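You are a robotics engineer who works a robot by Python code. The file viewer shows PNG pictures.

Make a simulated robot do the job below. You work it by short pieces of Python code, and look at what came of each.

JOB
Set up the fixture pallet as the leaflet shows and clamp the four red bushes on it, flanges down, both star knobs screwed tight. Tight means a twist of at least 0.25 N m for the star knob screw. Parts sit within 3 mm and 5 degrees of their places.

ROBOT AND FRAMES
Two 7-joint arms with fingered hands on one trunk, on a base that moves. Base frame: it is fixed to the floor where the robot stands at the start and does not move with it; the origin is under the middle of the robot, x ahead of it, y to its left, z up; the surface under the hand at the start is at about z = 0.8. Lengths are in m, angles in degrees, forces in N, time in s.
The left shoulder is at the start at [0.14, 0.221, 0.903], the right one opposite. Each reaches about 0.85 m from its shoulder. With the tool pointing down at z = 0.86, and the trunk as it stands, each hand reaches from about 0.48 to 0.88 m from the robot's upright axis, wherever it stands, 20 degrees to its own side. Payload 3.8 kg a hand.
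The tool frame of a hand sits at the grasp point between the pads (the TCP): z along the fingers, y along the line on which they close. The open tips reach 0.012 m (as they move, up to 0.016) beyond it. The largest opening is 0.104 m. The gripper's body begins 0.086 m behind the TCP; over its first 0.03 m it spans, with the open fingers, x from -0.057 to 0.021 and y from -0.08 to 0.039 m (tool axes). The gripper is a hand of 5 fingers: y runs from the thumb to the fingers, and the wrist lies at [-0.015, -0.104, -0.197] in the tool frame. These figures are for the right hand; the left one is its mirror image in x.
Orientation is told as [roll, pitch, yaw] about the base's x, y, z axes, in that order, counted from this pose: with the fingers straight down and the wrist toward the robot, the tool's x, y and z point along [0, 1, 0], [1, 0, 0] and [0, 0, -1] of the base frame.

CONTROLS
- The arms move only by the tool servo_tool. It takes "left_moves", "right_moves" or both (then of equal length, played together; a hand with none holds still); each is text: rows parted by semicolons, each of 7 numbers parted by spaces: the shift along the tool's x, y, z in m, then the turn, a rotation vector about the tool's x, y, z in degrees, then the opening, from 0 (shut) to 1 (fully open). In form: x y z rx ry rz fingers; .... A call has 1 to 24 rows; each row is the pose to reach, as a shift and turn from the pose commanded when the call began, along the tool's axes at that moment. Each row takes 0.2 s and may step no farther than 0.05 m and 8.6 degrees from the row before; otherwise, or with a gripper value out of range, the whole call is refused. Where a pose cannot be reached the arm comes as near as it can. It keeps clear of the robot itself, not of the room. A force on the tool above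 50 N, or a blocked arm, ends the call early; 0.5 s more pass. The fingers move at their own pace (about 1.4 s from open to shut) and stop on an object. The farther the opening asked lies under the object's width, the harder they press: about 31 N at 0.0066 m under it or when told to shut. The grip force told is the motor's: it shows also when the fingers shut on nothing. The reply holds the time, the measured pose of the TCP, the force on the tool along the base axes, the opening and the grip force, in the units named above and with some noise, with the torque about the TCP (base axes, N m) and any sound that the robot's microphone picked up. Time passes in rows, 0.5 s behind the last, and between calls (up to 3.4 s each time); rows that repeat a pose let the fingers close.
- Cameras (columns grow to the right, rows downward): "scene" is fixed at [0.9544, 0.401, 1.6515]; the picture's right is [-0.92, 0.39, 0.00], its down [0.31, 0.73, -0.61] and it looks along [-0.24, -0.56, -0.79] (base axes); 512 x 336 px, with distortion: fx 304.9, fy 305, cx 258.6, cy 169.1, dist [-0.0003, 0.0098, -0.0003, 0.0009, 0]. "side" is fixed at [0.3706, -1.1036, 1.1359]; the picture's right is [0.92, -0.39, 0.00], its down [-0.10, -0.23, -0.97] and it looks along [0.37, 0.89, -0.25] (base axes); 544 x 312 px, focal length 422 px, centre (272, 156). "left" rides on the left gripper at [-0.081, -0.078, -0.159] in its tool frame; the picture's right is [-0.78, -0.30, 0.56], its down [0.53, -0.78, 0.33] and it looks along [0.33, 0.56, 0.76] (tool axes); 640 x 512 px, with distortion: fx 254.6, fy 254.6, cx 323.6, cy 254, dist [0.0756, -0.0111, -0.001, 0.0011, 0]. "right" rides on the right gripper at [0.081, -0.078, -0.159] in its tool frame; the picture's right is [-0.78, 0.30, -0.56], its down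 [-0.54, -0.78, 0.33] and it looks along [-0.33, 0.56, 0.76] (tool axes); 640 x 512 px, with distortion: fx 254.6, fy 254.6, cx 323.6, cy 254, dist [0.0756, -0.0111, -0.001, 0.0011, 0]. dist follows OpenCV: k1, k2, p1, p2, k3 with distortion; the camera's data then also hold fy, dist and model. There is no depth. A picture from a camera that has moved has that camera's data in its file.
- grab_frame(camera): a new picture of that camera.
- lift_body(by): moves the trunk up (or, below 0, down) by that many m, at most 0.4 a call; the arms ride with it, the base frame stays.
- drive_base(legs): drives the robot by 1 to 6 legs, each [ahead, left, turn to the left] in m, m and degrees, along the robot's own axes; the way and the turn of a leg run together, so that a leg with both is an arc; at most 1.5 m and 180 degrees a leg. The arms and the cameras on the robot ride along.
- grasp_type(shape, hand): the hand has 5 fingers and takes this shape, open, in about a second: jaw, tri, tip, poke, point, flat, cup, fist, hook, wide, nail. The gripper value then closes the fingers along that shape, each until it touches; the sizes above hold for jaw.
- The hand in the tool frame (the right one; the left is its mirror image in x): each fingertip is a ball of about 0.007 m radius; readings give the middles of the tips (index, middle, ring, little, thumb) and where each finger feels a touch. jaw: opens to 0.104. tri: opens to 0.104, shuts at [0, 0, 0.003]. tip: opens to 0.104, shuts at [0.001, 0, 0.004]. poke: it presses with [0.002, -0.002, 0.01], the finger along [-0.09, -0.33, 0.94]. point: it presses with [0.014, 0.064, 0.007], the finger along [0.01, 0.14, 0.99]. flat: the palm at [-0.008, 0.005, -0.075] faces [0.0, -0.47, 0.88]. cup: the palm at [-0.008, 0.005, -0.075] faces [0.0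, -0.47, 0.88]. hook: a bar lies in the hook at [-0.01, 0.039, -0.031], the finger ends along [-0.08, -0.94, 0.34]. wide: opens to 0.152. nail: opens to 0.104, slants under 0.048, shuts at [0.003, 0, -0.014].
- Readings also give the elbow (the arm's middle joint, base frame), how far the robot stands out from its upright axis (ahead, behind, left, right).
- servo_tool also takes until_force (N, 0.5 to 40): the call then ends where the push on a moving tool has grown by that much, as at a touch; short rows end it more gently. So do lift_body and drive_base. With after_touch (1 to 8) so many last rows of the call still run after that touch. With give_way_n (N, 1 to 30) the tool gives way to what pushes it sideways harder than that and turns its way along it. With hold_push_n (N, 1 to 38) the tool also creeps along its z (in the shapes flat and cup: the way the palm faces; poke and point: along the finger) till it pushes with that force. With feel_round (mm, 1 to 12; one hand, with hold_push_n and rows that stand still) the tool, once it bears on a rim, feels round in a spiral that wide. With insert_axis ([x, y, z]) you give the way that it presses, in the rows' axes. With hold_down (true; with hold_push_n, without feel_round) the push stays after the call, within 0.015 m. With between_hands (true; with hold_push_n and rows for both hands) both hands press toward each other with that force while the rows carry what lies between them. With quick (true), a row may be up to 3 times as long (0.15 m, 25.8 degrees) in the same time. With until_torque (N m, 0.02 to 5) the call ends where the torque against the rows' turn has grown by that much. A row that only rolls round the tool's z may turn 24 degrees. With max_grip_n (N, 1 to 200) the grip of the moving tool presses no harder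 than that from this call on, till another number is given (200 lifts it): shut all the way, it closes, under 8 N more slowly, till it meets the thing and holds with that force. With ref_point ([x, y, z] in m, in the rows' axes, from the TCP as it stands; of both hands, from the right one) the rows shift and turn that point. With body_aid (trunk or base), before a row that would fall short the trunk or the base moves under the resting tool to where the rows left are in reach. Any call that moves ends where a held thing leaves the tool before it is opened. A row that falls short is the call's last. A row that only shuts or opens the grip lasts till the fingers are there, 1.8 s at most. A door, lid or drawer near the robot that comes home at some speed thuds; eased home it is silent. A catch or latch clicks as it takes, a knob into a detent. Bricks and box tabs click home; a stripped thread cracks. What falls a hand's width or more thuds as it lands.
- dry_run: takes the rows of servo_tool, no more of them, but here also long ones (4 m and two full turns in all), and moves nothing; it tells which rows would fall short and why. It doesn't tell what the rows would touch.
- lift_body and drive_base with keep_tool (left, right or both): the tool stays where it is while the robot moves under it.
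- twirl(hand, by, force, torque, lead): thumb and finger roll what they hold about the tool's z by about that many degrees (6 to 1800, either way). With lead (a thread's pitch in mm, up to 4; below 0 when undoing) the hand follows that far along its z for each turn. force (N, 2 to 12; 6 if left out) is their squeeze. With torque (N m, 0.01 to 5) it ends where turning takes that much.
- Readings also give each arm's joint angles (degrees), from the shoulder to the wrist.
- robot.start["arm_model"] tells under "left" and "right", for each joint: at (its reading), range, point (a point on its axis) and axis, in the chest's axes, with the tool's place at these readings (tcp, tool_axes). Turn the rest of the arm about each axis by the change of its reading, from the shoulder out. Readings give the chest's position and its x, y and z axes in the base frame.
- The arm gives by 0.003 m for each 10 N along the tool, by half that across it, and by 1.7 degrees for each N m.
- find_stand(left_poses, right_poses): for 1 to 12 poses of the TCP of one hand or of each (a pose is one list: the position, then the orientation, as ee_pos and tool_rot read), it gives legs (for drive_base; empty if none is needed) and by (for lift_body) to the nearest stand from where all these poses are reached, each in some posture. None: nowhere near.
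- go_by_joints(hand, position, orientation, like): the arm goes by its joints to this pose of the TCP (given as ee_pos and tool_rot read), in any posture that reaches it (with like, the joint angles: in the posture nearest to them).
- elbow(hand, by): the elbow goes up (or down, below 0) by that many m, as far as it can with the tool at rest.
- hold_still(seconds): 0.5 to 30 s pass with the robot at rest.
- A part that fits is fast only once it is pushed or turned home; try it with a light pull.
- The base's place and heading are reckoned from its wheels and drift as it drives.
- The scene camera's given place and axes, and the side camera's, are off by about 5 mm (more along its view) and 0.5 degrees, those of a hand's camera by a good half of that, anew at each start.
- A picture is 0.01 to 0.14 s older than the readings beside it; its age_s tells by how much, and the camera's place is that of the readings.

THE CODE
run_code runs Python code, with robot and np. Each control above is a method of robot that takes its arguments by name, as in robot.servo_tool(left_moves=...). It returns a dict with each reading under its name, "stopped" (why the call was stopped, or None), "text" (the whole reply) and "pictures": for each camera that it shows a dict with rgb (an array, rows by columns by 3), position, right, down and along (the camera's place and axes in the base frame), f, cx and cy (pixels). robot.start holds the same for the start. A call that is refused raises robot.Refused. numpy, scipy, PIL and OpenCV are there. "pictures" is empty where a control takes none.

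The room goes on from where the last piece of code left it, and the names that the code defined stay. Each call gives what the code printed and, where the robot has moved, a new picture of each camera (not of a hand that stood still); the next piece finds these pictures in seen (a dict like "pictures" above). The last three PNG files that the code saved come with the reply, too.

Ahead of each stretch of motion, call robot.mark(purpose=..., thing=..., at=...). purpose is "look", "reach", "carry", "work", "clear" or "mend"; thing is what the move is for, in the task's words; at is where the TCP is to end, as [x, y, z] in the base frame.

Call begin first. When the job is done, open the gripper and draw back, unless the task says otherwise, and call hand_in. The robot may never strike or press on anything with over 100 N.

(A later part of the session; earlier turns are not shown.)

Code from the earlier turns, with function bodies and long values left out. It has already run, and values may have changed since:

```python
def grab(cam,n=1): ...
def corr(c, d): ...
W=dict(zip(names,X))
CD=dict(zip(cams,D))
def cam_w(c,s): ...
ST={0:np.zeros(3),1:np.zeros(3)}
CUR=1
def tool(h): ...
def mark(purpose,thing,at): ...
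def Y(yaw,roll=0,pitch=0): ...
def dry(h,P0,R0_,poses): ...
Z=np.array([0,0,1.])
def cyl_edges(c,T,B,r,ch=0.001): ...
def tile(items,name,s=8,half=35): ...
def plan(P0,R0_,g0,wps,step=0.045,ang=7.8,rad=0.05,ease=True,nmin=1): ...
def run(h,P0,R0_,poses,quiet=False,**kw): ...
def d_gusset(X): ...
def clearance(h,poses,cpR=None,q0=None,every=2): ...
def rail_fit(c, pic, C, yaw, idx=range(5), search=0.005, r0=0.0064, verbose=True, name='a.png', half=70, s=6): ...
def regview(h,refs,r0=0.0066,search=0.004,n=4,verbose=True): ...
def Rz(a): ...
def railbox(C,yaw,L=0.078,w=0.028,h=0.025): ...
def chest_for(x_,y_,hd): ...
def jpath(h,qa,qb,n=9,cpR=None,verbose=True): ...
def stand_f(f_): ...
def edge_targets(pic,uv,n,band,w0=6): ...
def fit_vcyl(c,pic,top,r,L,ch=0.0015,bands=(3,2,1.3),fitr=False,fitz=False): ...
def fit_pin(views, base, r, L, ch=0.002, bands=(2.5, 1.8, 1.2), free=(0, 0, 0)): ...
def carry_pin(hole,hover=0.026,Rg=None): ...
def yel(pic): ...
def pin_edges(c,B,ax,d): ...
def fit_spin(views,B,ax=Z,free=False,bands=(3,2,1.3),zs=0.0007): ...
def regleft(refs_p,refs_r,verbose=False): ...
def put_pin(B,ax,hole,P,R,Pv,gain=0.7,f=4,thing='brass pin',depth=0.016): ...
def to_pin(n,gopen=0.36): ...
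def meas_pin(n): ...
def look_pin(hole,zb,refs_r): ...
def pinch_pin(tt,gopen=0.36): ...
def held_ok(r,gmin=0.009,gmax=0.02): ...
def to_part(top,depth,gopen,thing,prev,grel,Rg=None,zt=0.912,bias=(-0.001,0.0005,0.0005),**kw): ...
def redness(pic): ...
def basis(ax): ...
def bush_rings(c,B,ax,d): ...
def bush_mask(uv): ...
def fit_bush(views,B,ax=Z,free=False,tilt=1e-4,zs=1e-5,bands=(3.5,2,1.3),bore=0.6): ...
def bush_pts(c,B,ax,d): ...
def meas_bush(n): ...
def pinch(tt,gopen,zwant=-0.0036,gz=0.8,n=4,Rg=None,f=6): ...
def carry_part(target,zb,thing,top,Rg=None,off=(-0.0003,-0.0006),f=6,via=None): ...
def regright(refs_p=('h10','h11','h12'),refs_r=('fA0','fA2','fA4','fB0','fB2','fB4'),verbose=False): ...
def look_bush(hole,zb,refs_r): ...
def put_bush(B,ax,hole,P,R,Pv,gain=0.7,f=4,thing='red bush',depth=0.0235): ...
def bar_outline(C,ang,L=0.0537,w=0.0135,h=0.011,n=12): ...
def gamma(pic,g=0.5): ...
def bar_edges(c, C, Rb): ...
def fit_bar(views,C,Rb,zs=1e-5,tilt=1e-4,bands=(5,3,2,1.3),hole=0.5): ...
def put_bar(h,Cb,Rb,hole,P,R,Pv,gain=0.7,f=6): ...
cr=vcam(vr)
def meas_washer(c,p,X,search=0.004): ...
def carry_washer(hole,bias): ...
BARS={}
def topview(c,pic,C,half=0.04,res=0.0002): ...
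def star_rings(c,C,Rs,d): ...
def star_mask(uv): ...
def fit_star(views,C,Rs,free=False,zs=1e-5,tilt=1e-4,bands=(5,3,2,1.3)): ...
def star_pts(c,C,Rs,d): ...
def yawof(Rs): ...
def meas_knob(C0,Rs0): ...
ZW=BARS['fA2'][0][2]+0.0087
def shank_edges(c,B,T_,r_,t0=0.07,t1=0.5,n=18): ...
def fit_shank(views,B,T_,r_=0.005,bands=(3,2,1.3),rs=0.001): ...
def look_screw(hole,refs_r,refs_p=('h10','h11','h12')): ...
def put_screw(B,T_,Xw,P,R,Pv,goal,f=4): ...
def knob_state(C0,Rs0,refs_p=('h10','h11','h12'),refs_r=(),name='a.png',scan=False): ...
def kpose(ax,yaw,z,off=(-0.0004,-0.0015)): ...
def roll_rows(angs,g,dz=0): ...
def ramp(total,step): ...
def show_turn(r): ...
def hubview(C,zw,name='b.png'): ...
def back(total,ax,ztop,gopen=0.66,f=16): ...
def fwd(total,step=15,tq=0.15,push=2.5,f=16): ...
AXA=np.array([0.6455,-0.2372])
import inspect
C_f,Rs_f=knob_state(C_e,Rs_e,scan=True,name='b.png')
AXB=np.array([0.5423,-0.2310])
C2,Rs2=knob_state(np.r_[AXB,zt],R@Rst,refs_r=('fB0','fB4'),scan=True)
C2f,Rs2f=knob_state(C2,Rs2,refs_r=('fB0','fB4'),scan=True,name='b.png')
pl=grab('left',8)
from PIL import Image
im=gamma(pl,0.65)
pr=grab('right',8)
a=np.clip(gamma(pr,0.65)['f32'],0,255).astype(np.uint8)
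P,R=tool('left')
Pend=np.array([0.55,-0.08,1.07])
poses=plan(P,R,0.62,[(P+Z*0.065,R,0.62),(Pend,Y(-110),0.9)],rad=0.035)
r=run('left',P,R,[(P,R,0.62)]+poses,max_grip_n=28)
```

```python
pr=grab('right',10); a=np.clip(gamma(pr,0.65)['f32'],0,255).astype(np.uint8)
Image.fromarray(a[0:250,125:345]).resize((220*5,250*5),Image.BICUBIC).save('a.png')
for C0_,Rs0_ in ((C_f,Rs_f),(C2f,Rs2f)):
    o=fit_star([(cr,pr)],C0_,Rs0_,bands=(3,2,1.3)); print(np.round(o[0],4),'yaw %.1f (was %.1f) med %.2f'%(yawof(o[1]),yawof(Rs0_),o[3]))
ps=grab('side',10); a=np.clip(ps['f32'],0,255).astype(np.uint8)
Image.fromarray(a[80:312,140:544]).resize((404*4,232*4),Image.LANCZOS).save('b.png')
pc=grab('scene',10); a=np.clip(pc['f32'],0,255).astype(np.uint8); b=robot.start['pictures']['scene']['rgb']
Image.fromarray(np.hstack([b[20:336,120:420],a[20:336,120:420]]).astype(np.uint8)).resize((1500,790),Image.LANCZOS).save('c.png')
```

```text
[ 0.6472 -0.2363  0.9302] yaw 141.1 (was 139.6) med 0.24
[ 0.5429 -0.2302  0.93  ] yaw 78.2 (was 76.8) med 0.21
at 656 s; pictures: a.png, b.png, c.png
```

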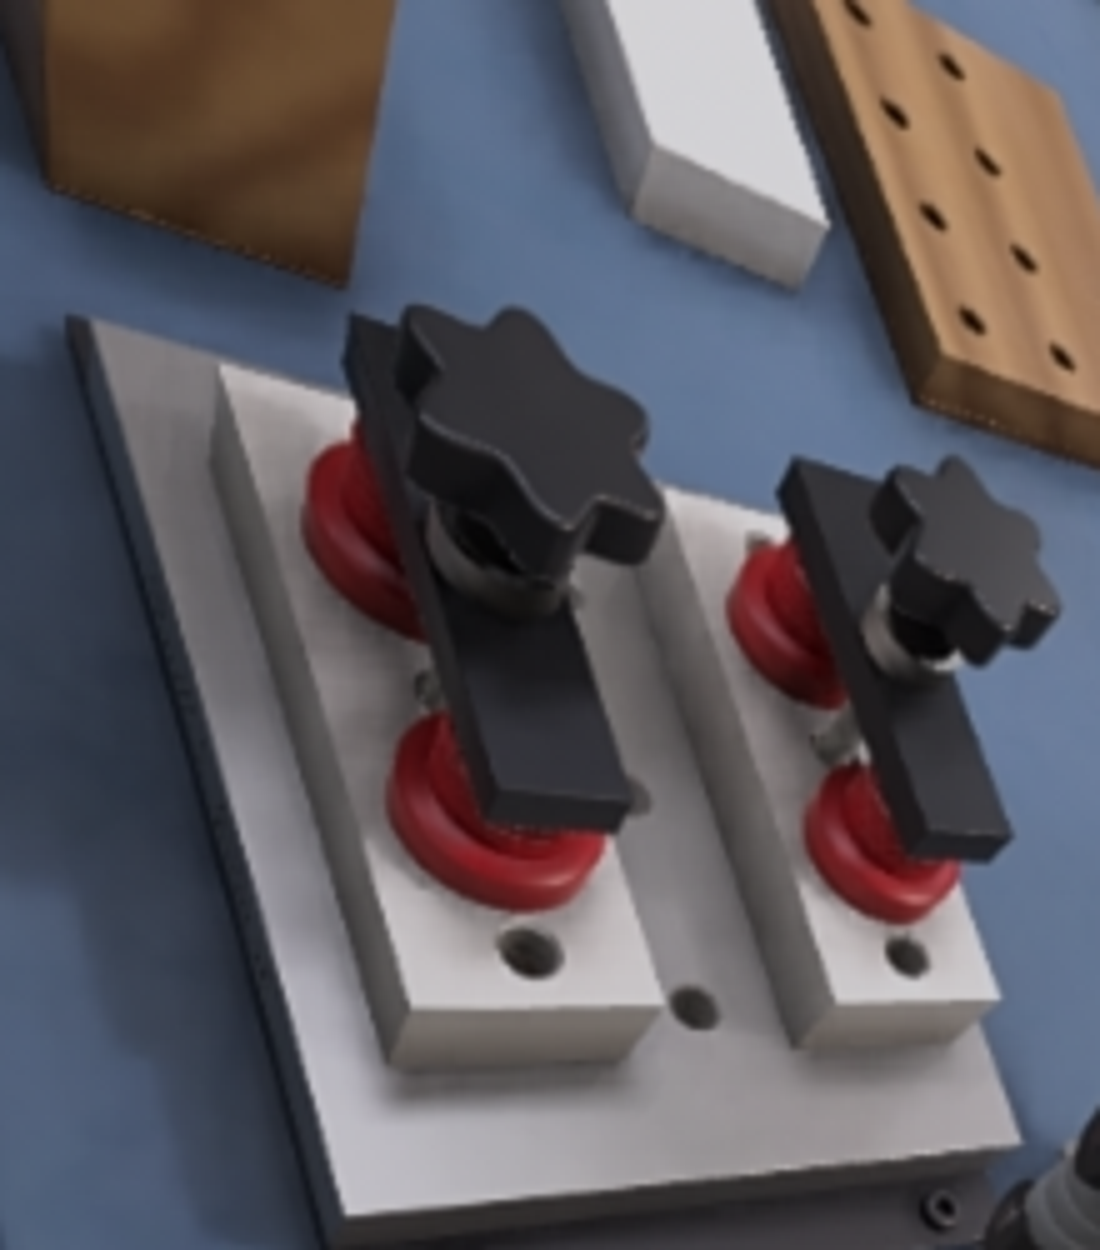

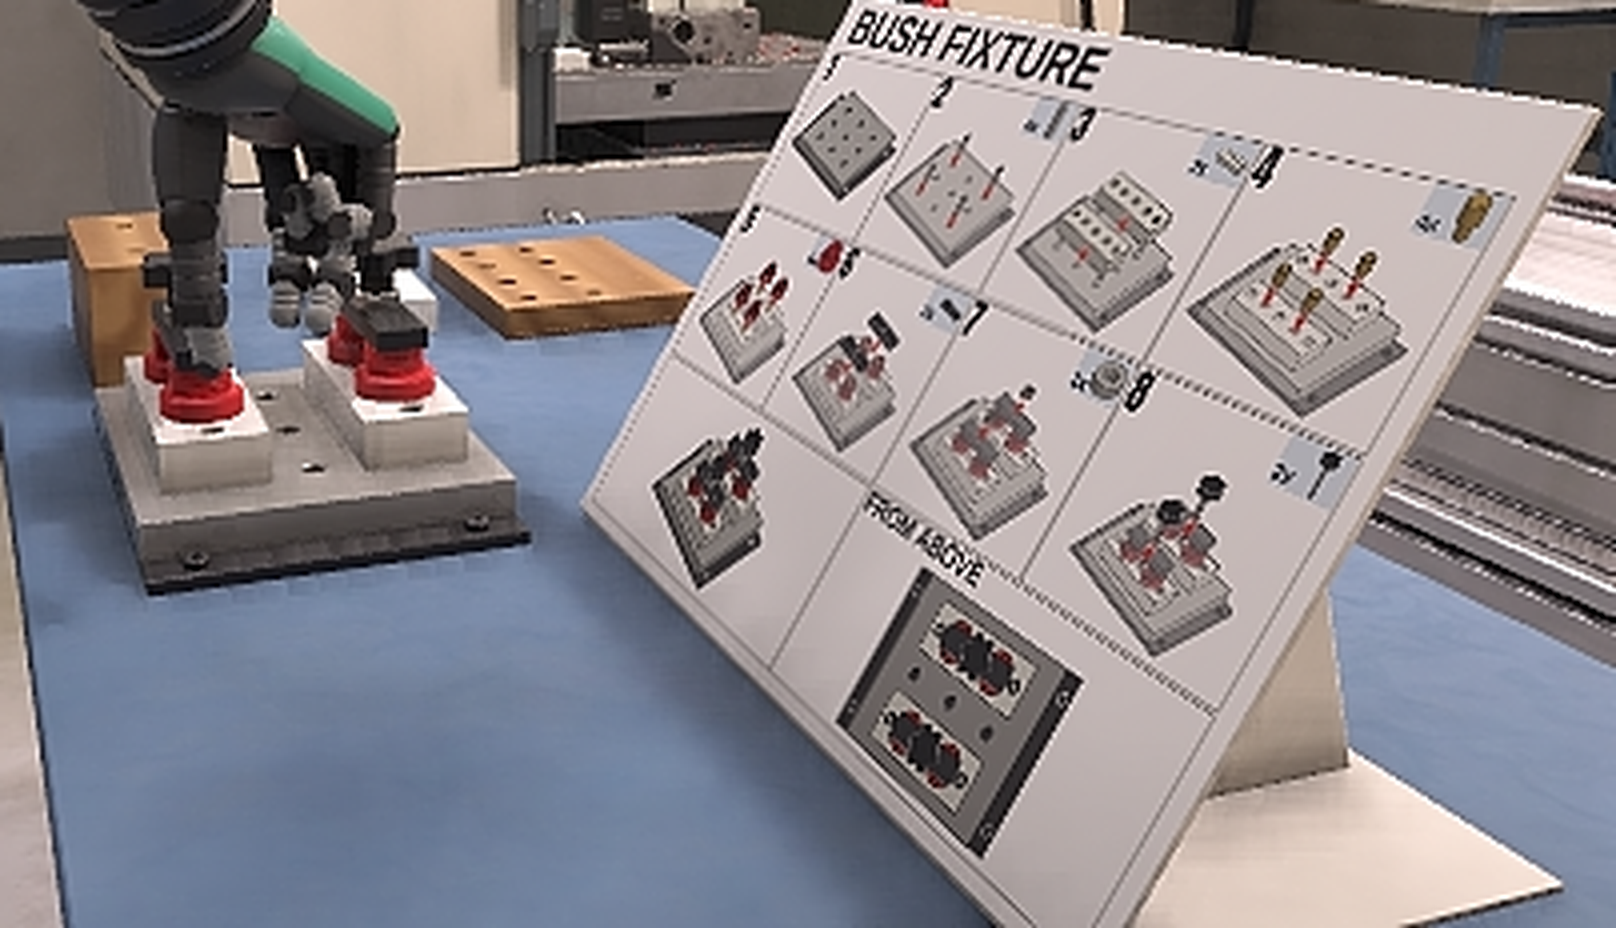

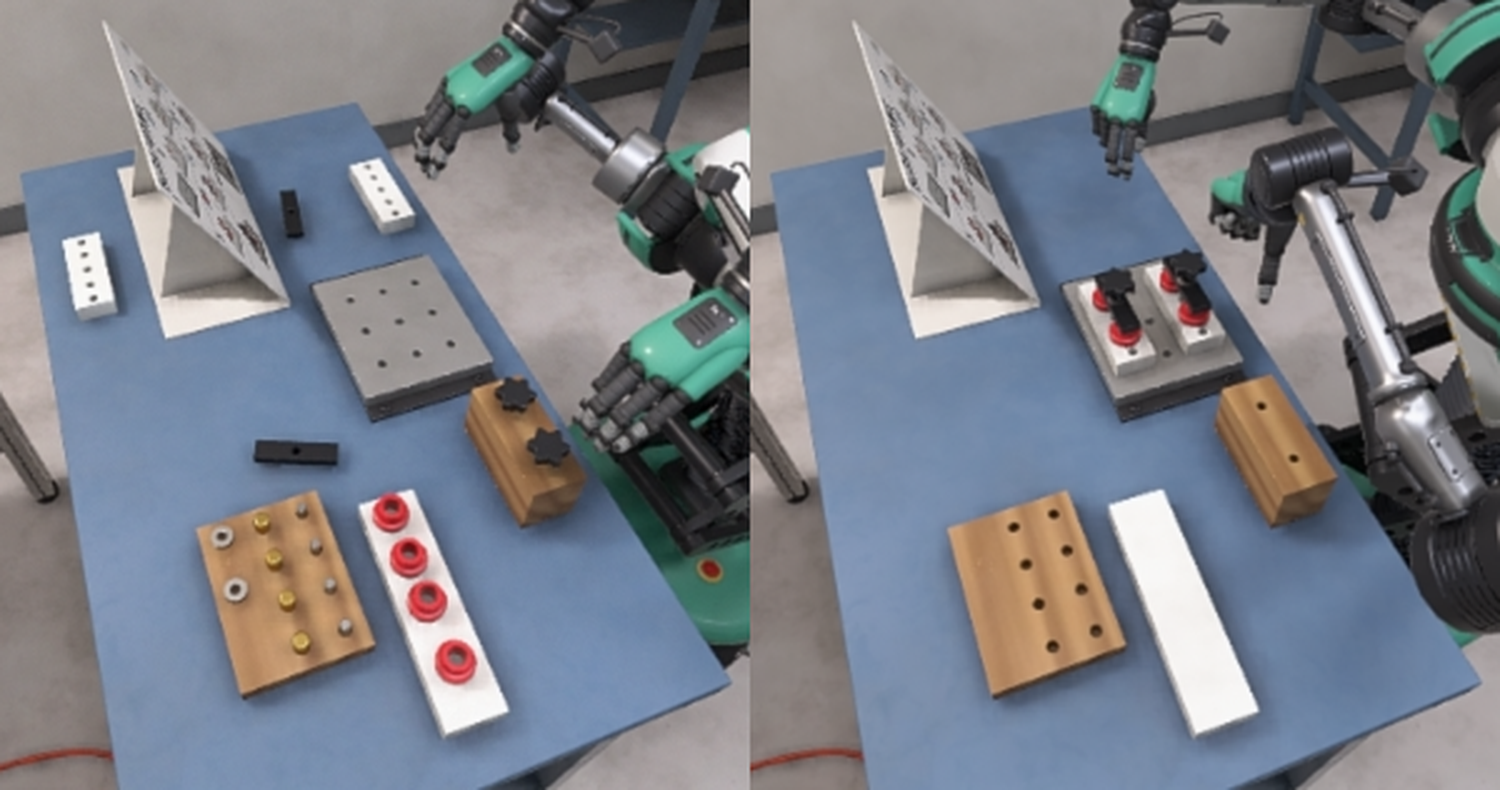

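```python
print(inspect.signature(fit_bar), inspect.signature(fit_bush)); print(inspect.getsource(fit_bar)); print({k:(np.round(v[0],4) if isinstance(v,tuple) else v) for k,v in BARS.items()})
for nm,ax,key in (('far',AXA,'fA2'),('near',AXB,'fB2')):
    Xw,_,_,med=fit_pin([(cr,pr)],np.r_[ax,ZW-0.009],0.013,0.0087,ch=0.0003,bands=(2.5,1.5,1),free=(1,0,0))
    print(nm,'washer vs rail hole mm',np.round((Xw-W[key])[:2]*1000,1),'z %.4f'%Xw[2],'med %.2f'%med)
cl_=cam_w(corr(pl,CD['left']),ST[CUR]); o=fit_star([(cl_,pl)],C_f,Rs_f,bands=(4,2.5,1.5)); print('knob1 from left cam after release',np.round(o[0],4),'yaw %.1f med %.2f'%(yawof(o[1]),o[3]))
```

```text
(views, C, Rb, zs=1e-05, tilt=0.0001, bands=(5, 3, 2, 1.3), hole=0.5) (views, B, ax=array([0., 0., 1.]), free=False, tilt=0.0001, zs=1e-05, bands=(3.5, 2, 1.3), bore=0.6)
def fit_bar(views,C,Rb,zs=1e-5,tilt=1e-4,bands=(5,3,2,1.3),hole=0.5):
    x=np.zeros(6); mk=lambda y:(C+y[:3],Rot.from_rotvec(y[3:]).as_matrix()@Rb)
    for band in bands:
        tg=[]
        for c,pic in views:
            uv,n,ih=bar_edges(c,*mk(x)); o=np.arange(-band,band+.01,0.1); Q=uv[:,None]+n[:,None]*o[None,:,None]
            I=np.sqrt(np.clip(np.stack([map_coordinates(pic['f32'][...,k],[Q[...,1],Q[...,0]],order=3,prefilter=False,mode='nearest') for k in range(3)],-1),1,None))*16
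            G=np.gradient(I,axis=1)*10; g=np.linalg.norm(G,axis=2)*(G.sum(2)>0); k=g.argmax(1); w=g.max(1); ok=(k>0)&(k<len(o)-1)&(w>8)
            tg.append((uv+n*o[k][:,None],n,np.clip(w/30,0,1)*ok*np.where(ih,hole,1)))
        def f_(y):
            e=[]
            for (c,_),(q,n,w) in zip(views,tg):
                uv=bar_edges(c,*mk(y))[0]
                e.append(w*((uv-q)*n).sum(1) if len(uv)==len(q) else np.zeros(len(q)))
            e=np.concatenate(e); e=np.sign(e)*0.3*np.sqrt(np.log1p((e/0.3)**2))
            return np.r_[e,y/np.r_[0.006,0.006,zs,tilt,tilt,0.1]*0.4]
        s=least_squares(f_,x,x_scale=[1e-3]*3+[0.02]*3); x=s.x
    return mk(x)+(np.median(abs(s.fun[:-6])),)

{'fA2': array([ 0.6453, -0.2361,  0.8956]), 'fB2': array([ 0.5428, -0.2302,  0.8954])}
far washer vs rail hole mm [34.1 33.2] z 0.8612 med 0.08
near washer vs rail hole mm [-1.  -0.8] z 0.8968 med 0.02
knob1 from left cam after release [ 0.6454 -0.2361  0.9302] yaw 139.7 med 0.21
at 656 s; pictures: none, as the robot has not moved
```

```python
ps_=grab('left',8); cl2=cam_w(corr(ps_,CD['left']),ST[CUR])
for key,k0,k4 in (('fA2','fA0','fA4'),('fB2','fB0','fB4')):
    d=W[k4]-W[k0]; ya=np.degrees(np.arctan2(d[1],d[0]))
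    best=None
    for off in (0,90):
        try:
            o=fit_bar([(cr,pr)],BARS[key],Rz(ya+off),bands=(2.5,1.5,1),hole=0)
            uv,n,ih=bar_edges(cr,o[0],o[1]); q,w=edge_targets(pr,uv,n,1.0)
            if best is None or w.sum()>best[0]: best=(w.sum(),off,o)
        except Exception as e: print(e)
    _,off,o=best
    print(key,'bar vs rail hole mm',np.round((o[0]-W[key])[:2]*1000,1),'angle %.1f'%((yawof(o[1])-ya-off+90)%180-90),'med %.2f'%o[2])
Xw,_,_,med=fit_pin([(cr,pr),(cl_,pl)],np.r_[AXA,ZW-0.009],0.013,0.0087,ch=0.0003,bands=(2,1.3,1),free=(1,0,0))
print('far washer',np.round((Xw-W['fA2'])[:2]*1000,1),'z %.4f'%Xw[2],med)
tile([(gamma(pr,0.6),cyl_edges(cr,Xw+Z*0.0087,Xw,0.013,0.0003)[0]),(gamma(pl,0.6),cyl_edges(cl_,Xw+Z*0.0087,Xw,0.013,0.0003)[0])],'a.png',s=9,half=36)
```

```text
setting an array element with a sequence. The requested array has an inhomogeneous shape after 2 dimensions. The detected shape was (2, 3) + inhomogeneous part.
setting an array element with a sequence. The requested array has an inhomogeneous shape after 2 dimensions. The detected shape was (2, 3) + inhomogeneous part.
Traceback (most recent call last):
  File "code224", line 11, in <module>
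    _,off,o=best
    ^^^^^^^
TypeError: cannot unpack non-iterable NoneType object
at 656 s; pictures: none, as the robot has not moved
```

```python
import traceback
items=[]
for key,k0,k4 in (('fA2','fA0','fA4'),('fB2','fB0','fB4')):
    d=W[k4]-W[k0]; ya=np.degrees(np.arctan2(d[1],d[0]))
    for off in (0,90):
        try:
            o=fit_bar([(cr,pr)],BARS[key],Rz(ya+off),bands=(2.5,1.5,1),hole=0)
            print(key,off,'bar vs rail hole mm',np.round((o[0]-W[key])[:2]*1000,1),'angle %.1f'%((yawof(o[1])-ya-off+90)%180-90),'med %.2f'%o[2])
            items.append((gamma(pr,0.6),bar_edges(cr,o[0],o[1])[0]))
        except Exception as e: traceback.print_exc()
if items: tile(items,'b.png',s=4,half=70)
Xw,_,_,med=fit_pin([(cr,pr),(cl_,pl)],np.r_[AXA,ZW-0.009],0.013,0.0087,ch=0.0003,bands=(2,1.3,1),free=(1,0,0))
print('far washer',np.round((Xw-W['fA2'])[:2]*1000,1),'z %.4f'%Xw[2],med)
tile([(gamma(pr,0.6),cyl_edges(cr,Xw+Z*0.0087,Xw,0.013,0.0003)[0]),(gamma(pl,0.6),cyl_edges(cl_,Xw+Z*0.0087,Xw,0.013,0.0003)[0])],'a.png',s=9,half=36)
```

```text
Traceback (most recent call last):
  File "code225", line 7, in <module>
    o=fit_bar([(cr,pr)],BARS[key],Rz(ya+off),bands=(2.5,1.5,1),hole=0)
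  File "code164", line 25, in fit_bar
    uv,n,ih=bar_edges(c,*mk(x)); o=np.arange(-band,band+.01,0.1); Q=uv[:,None]+n[:,None]*o[None,:,None]
                         ~~^^^
  File "code164", line 21, in <lambda>
    x=np.zeros(6); mk=lambda y:(C+y[:3],Rot.from_rotvec(y[3:]).as_matrix()@Rb)
                                ~^~~~~~
ValueError: setting an array element with a sequence. The requested array has an inhomogeneous shape after 2 dimensions. The detected shape was (2, 3) + inhomogeneous part.
Traceback (most recent call last):
  File "code225", line 7, in <module>
    o=fit_bar([(cr,pr)],BARS[key],Rz(ya+off),bands=(2.5,1.5,1),hole=0)
  File "code164", line 25, in fit_bar
    uv,n,ih=bar_edges(c,*mk(x)); o=np.arange(-band,band+.01,0.1); Q=uv[:,None]+n[:,None]*o[None,:,None]
                         ~~^^^
  File "code164", line 21, in <lambda>
    x=np.zeros(6); mk=lambda y:(C+y[:3],Rot.from_rotvec(y[3:]).as_matrix()@Rb)
                                ~^~~~~~
ValueError: setting an array element with a sequence. The requested array has an inhomogeneous shape after 2 dimensions. The detected shape was (2, 3) + inhomogeneous part.
Traceback (most recent call last):
  File "code225", line 7, in <module>
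    o=fit_bar([(cr,pr)],BARS[key],Rz(ya+off),bands=(2.5,1.5,1),hole=0)
  File "code164", line 25, in fit_bar
    uv,n,ih=bar_edges(c,*mk(x)); o=np.arange(-band,band+.01,0.1); Q=uv[:,None]+n[:,None]*o[None,:,None]
                         ~~^^^
  File "code164", line 21, in <lambda>
    x=np.zeros(6); mk=lambda y:(C+y[:3],Rot.from_rotvec(y[3:]).as_matrix()@Rb)
                                ~^~~~~~
ValueError: setting an array element with a sequence. The requested array has an inhomogeneous shape after 2 dimensions. The detected shape was (2, 3) + inhomogeneous part.
Traceback (most recent call last):
  File "code225", line 7, in <module>
    o=fit_bar([(cr,pr)],BARS[key],Rz(ya+off),bands=(2.5,1.5,1),hole=0)
  File "code164", line 25, in fit_bar
    uv,n,ih=bar_edges(c,*mk(x)); o=np.arange(-band,band+.01,0.1); Q=uv[:,None]+n[:,None]*o[None,:,None]
                         ~~^^^
  File "code164", line 21, in <lambda>
    x=np.zeros(6); mk=lambda y:(C+y[:3],Rot.from_rotvec(y[3:]).as_matrix()@Rb)
                                ~^~~~~~
ValueError: setting an array element with a sequence. The requested array has an inhomogeneous shape after 2 dimensions. The detected shape was (2, 3) + inhomogeneous part.
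far washer [-1.  -0.3] z 0.8959 0.0
at 656 s; pictures: a.png
```

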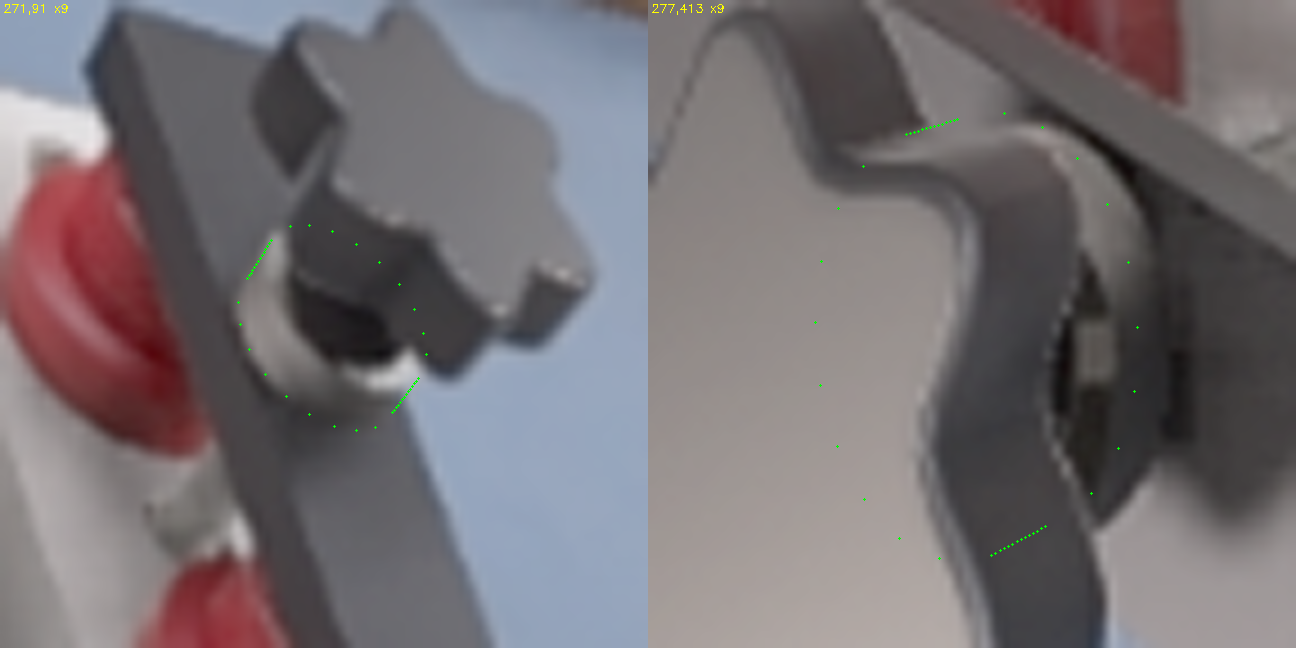

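```python
items=[]
for key,k0,k4 in (('fA2','fA0','fA4'),('fB2','fB0','fB4')):
    d=W[k4]-W[k0]; ya=np.degrees(np.arctan2(d[1],d[0])); C0_,Rb0=BARS[key][:2]
    o=fit_bar([(cr,pr)],C0_,Rb0,bands=(2.5,1.5,1),hole=0)
    print(key,'bar vs rail hole mm',np.round((o[0]-W[key])[:2]*1000,1),'angle %.1f'%((yawof(o[1])-ya+45)%90-45),'med %.2f'%o[2])
    items.append((gamma(pr,0.6),bar_edges(cr,o[0],o[1])[0]))
tile(items,'b.png',s=5,half=66)
```

```text
fA2 bar vs rail hole mm [-0.9  0.6] angle -0.0 med 0.07
fB2 bar vs rail hole mm [-0.3  0.9] angle -0.2 med 0.01
at 656 s; pictures: b.png
```

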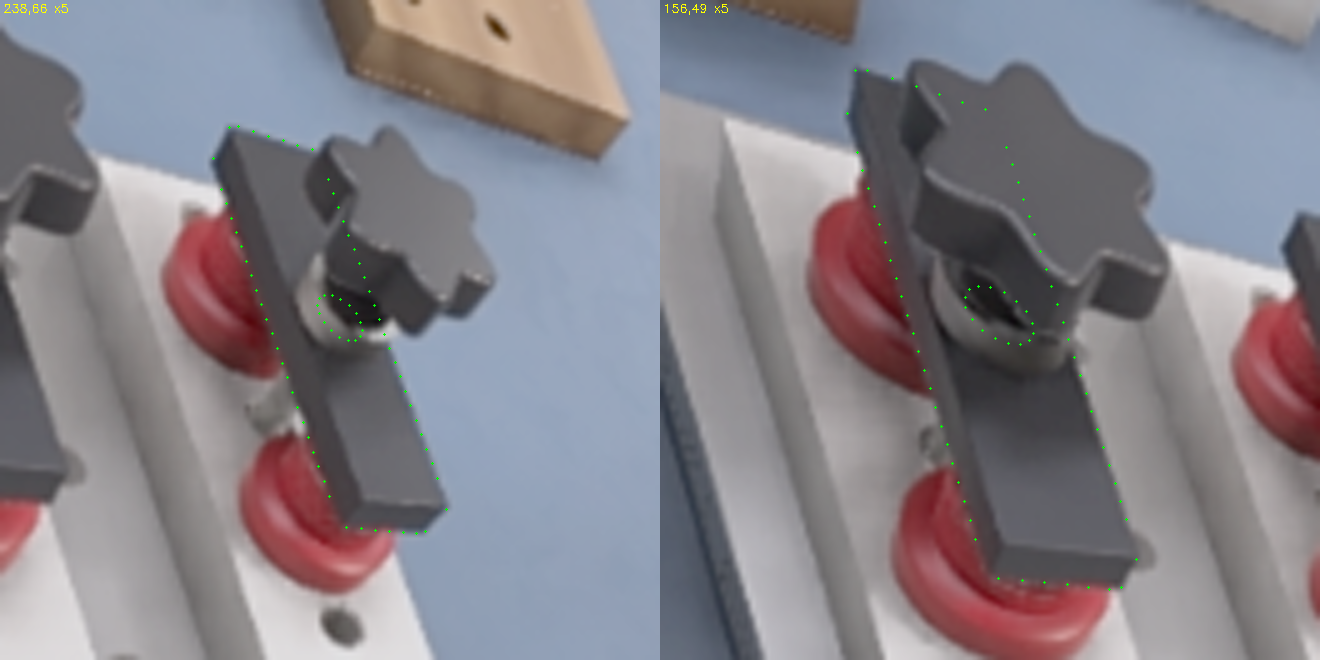

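Request:
hand_in()

```text
Handed in.
```

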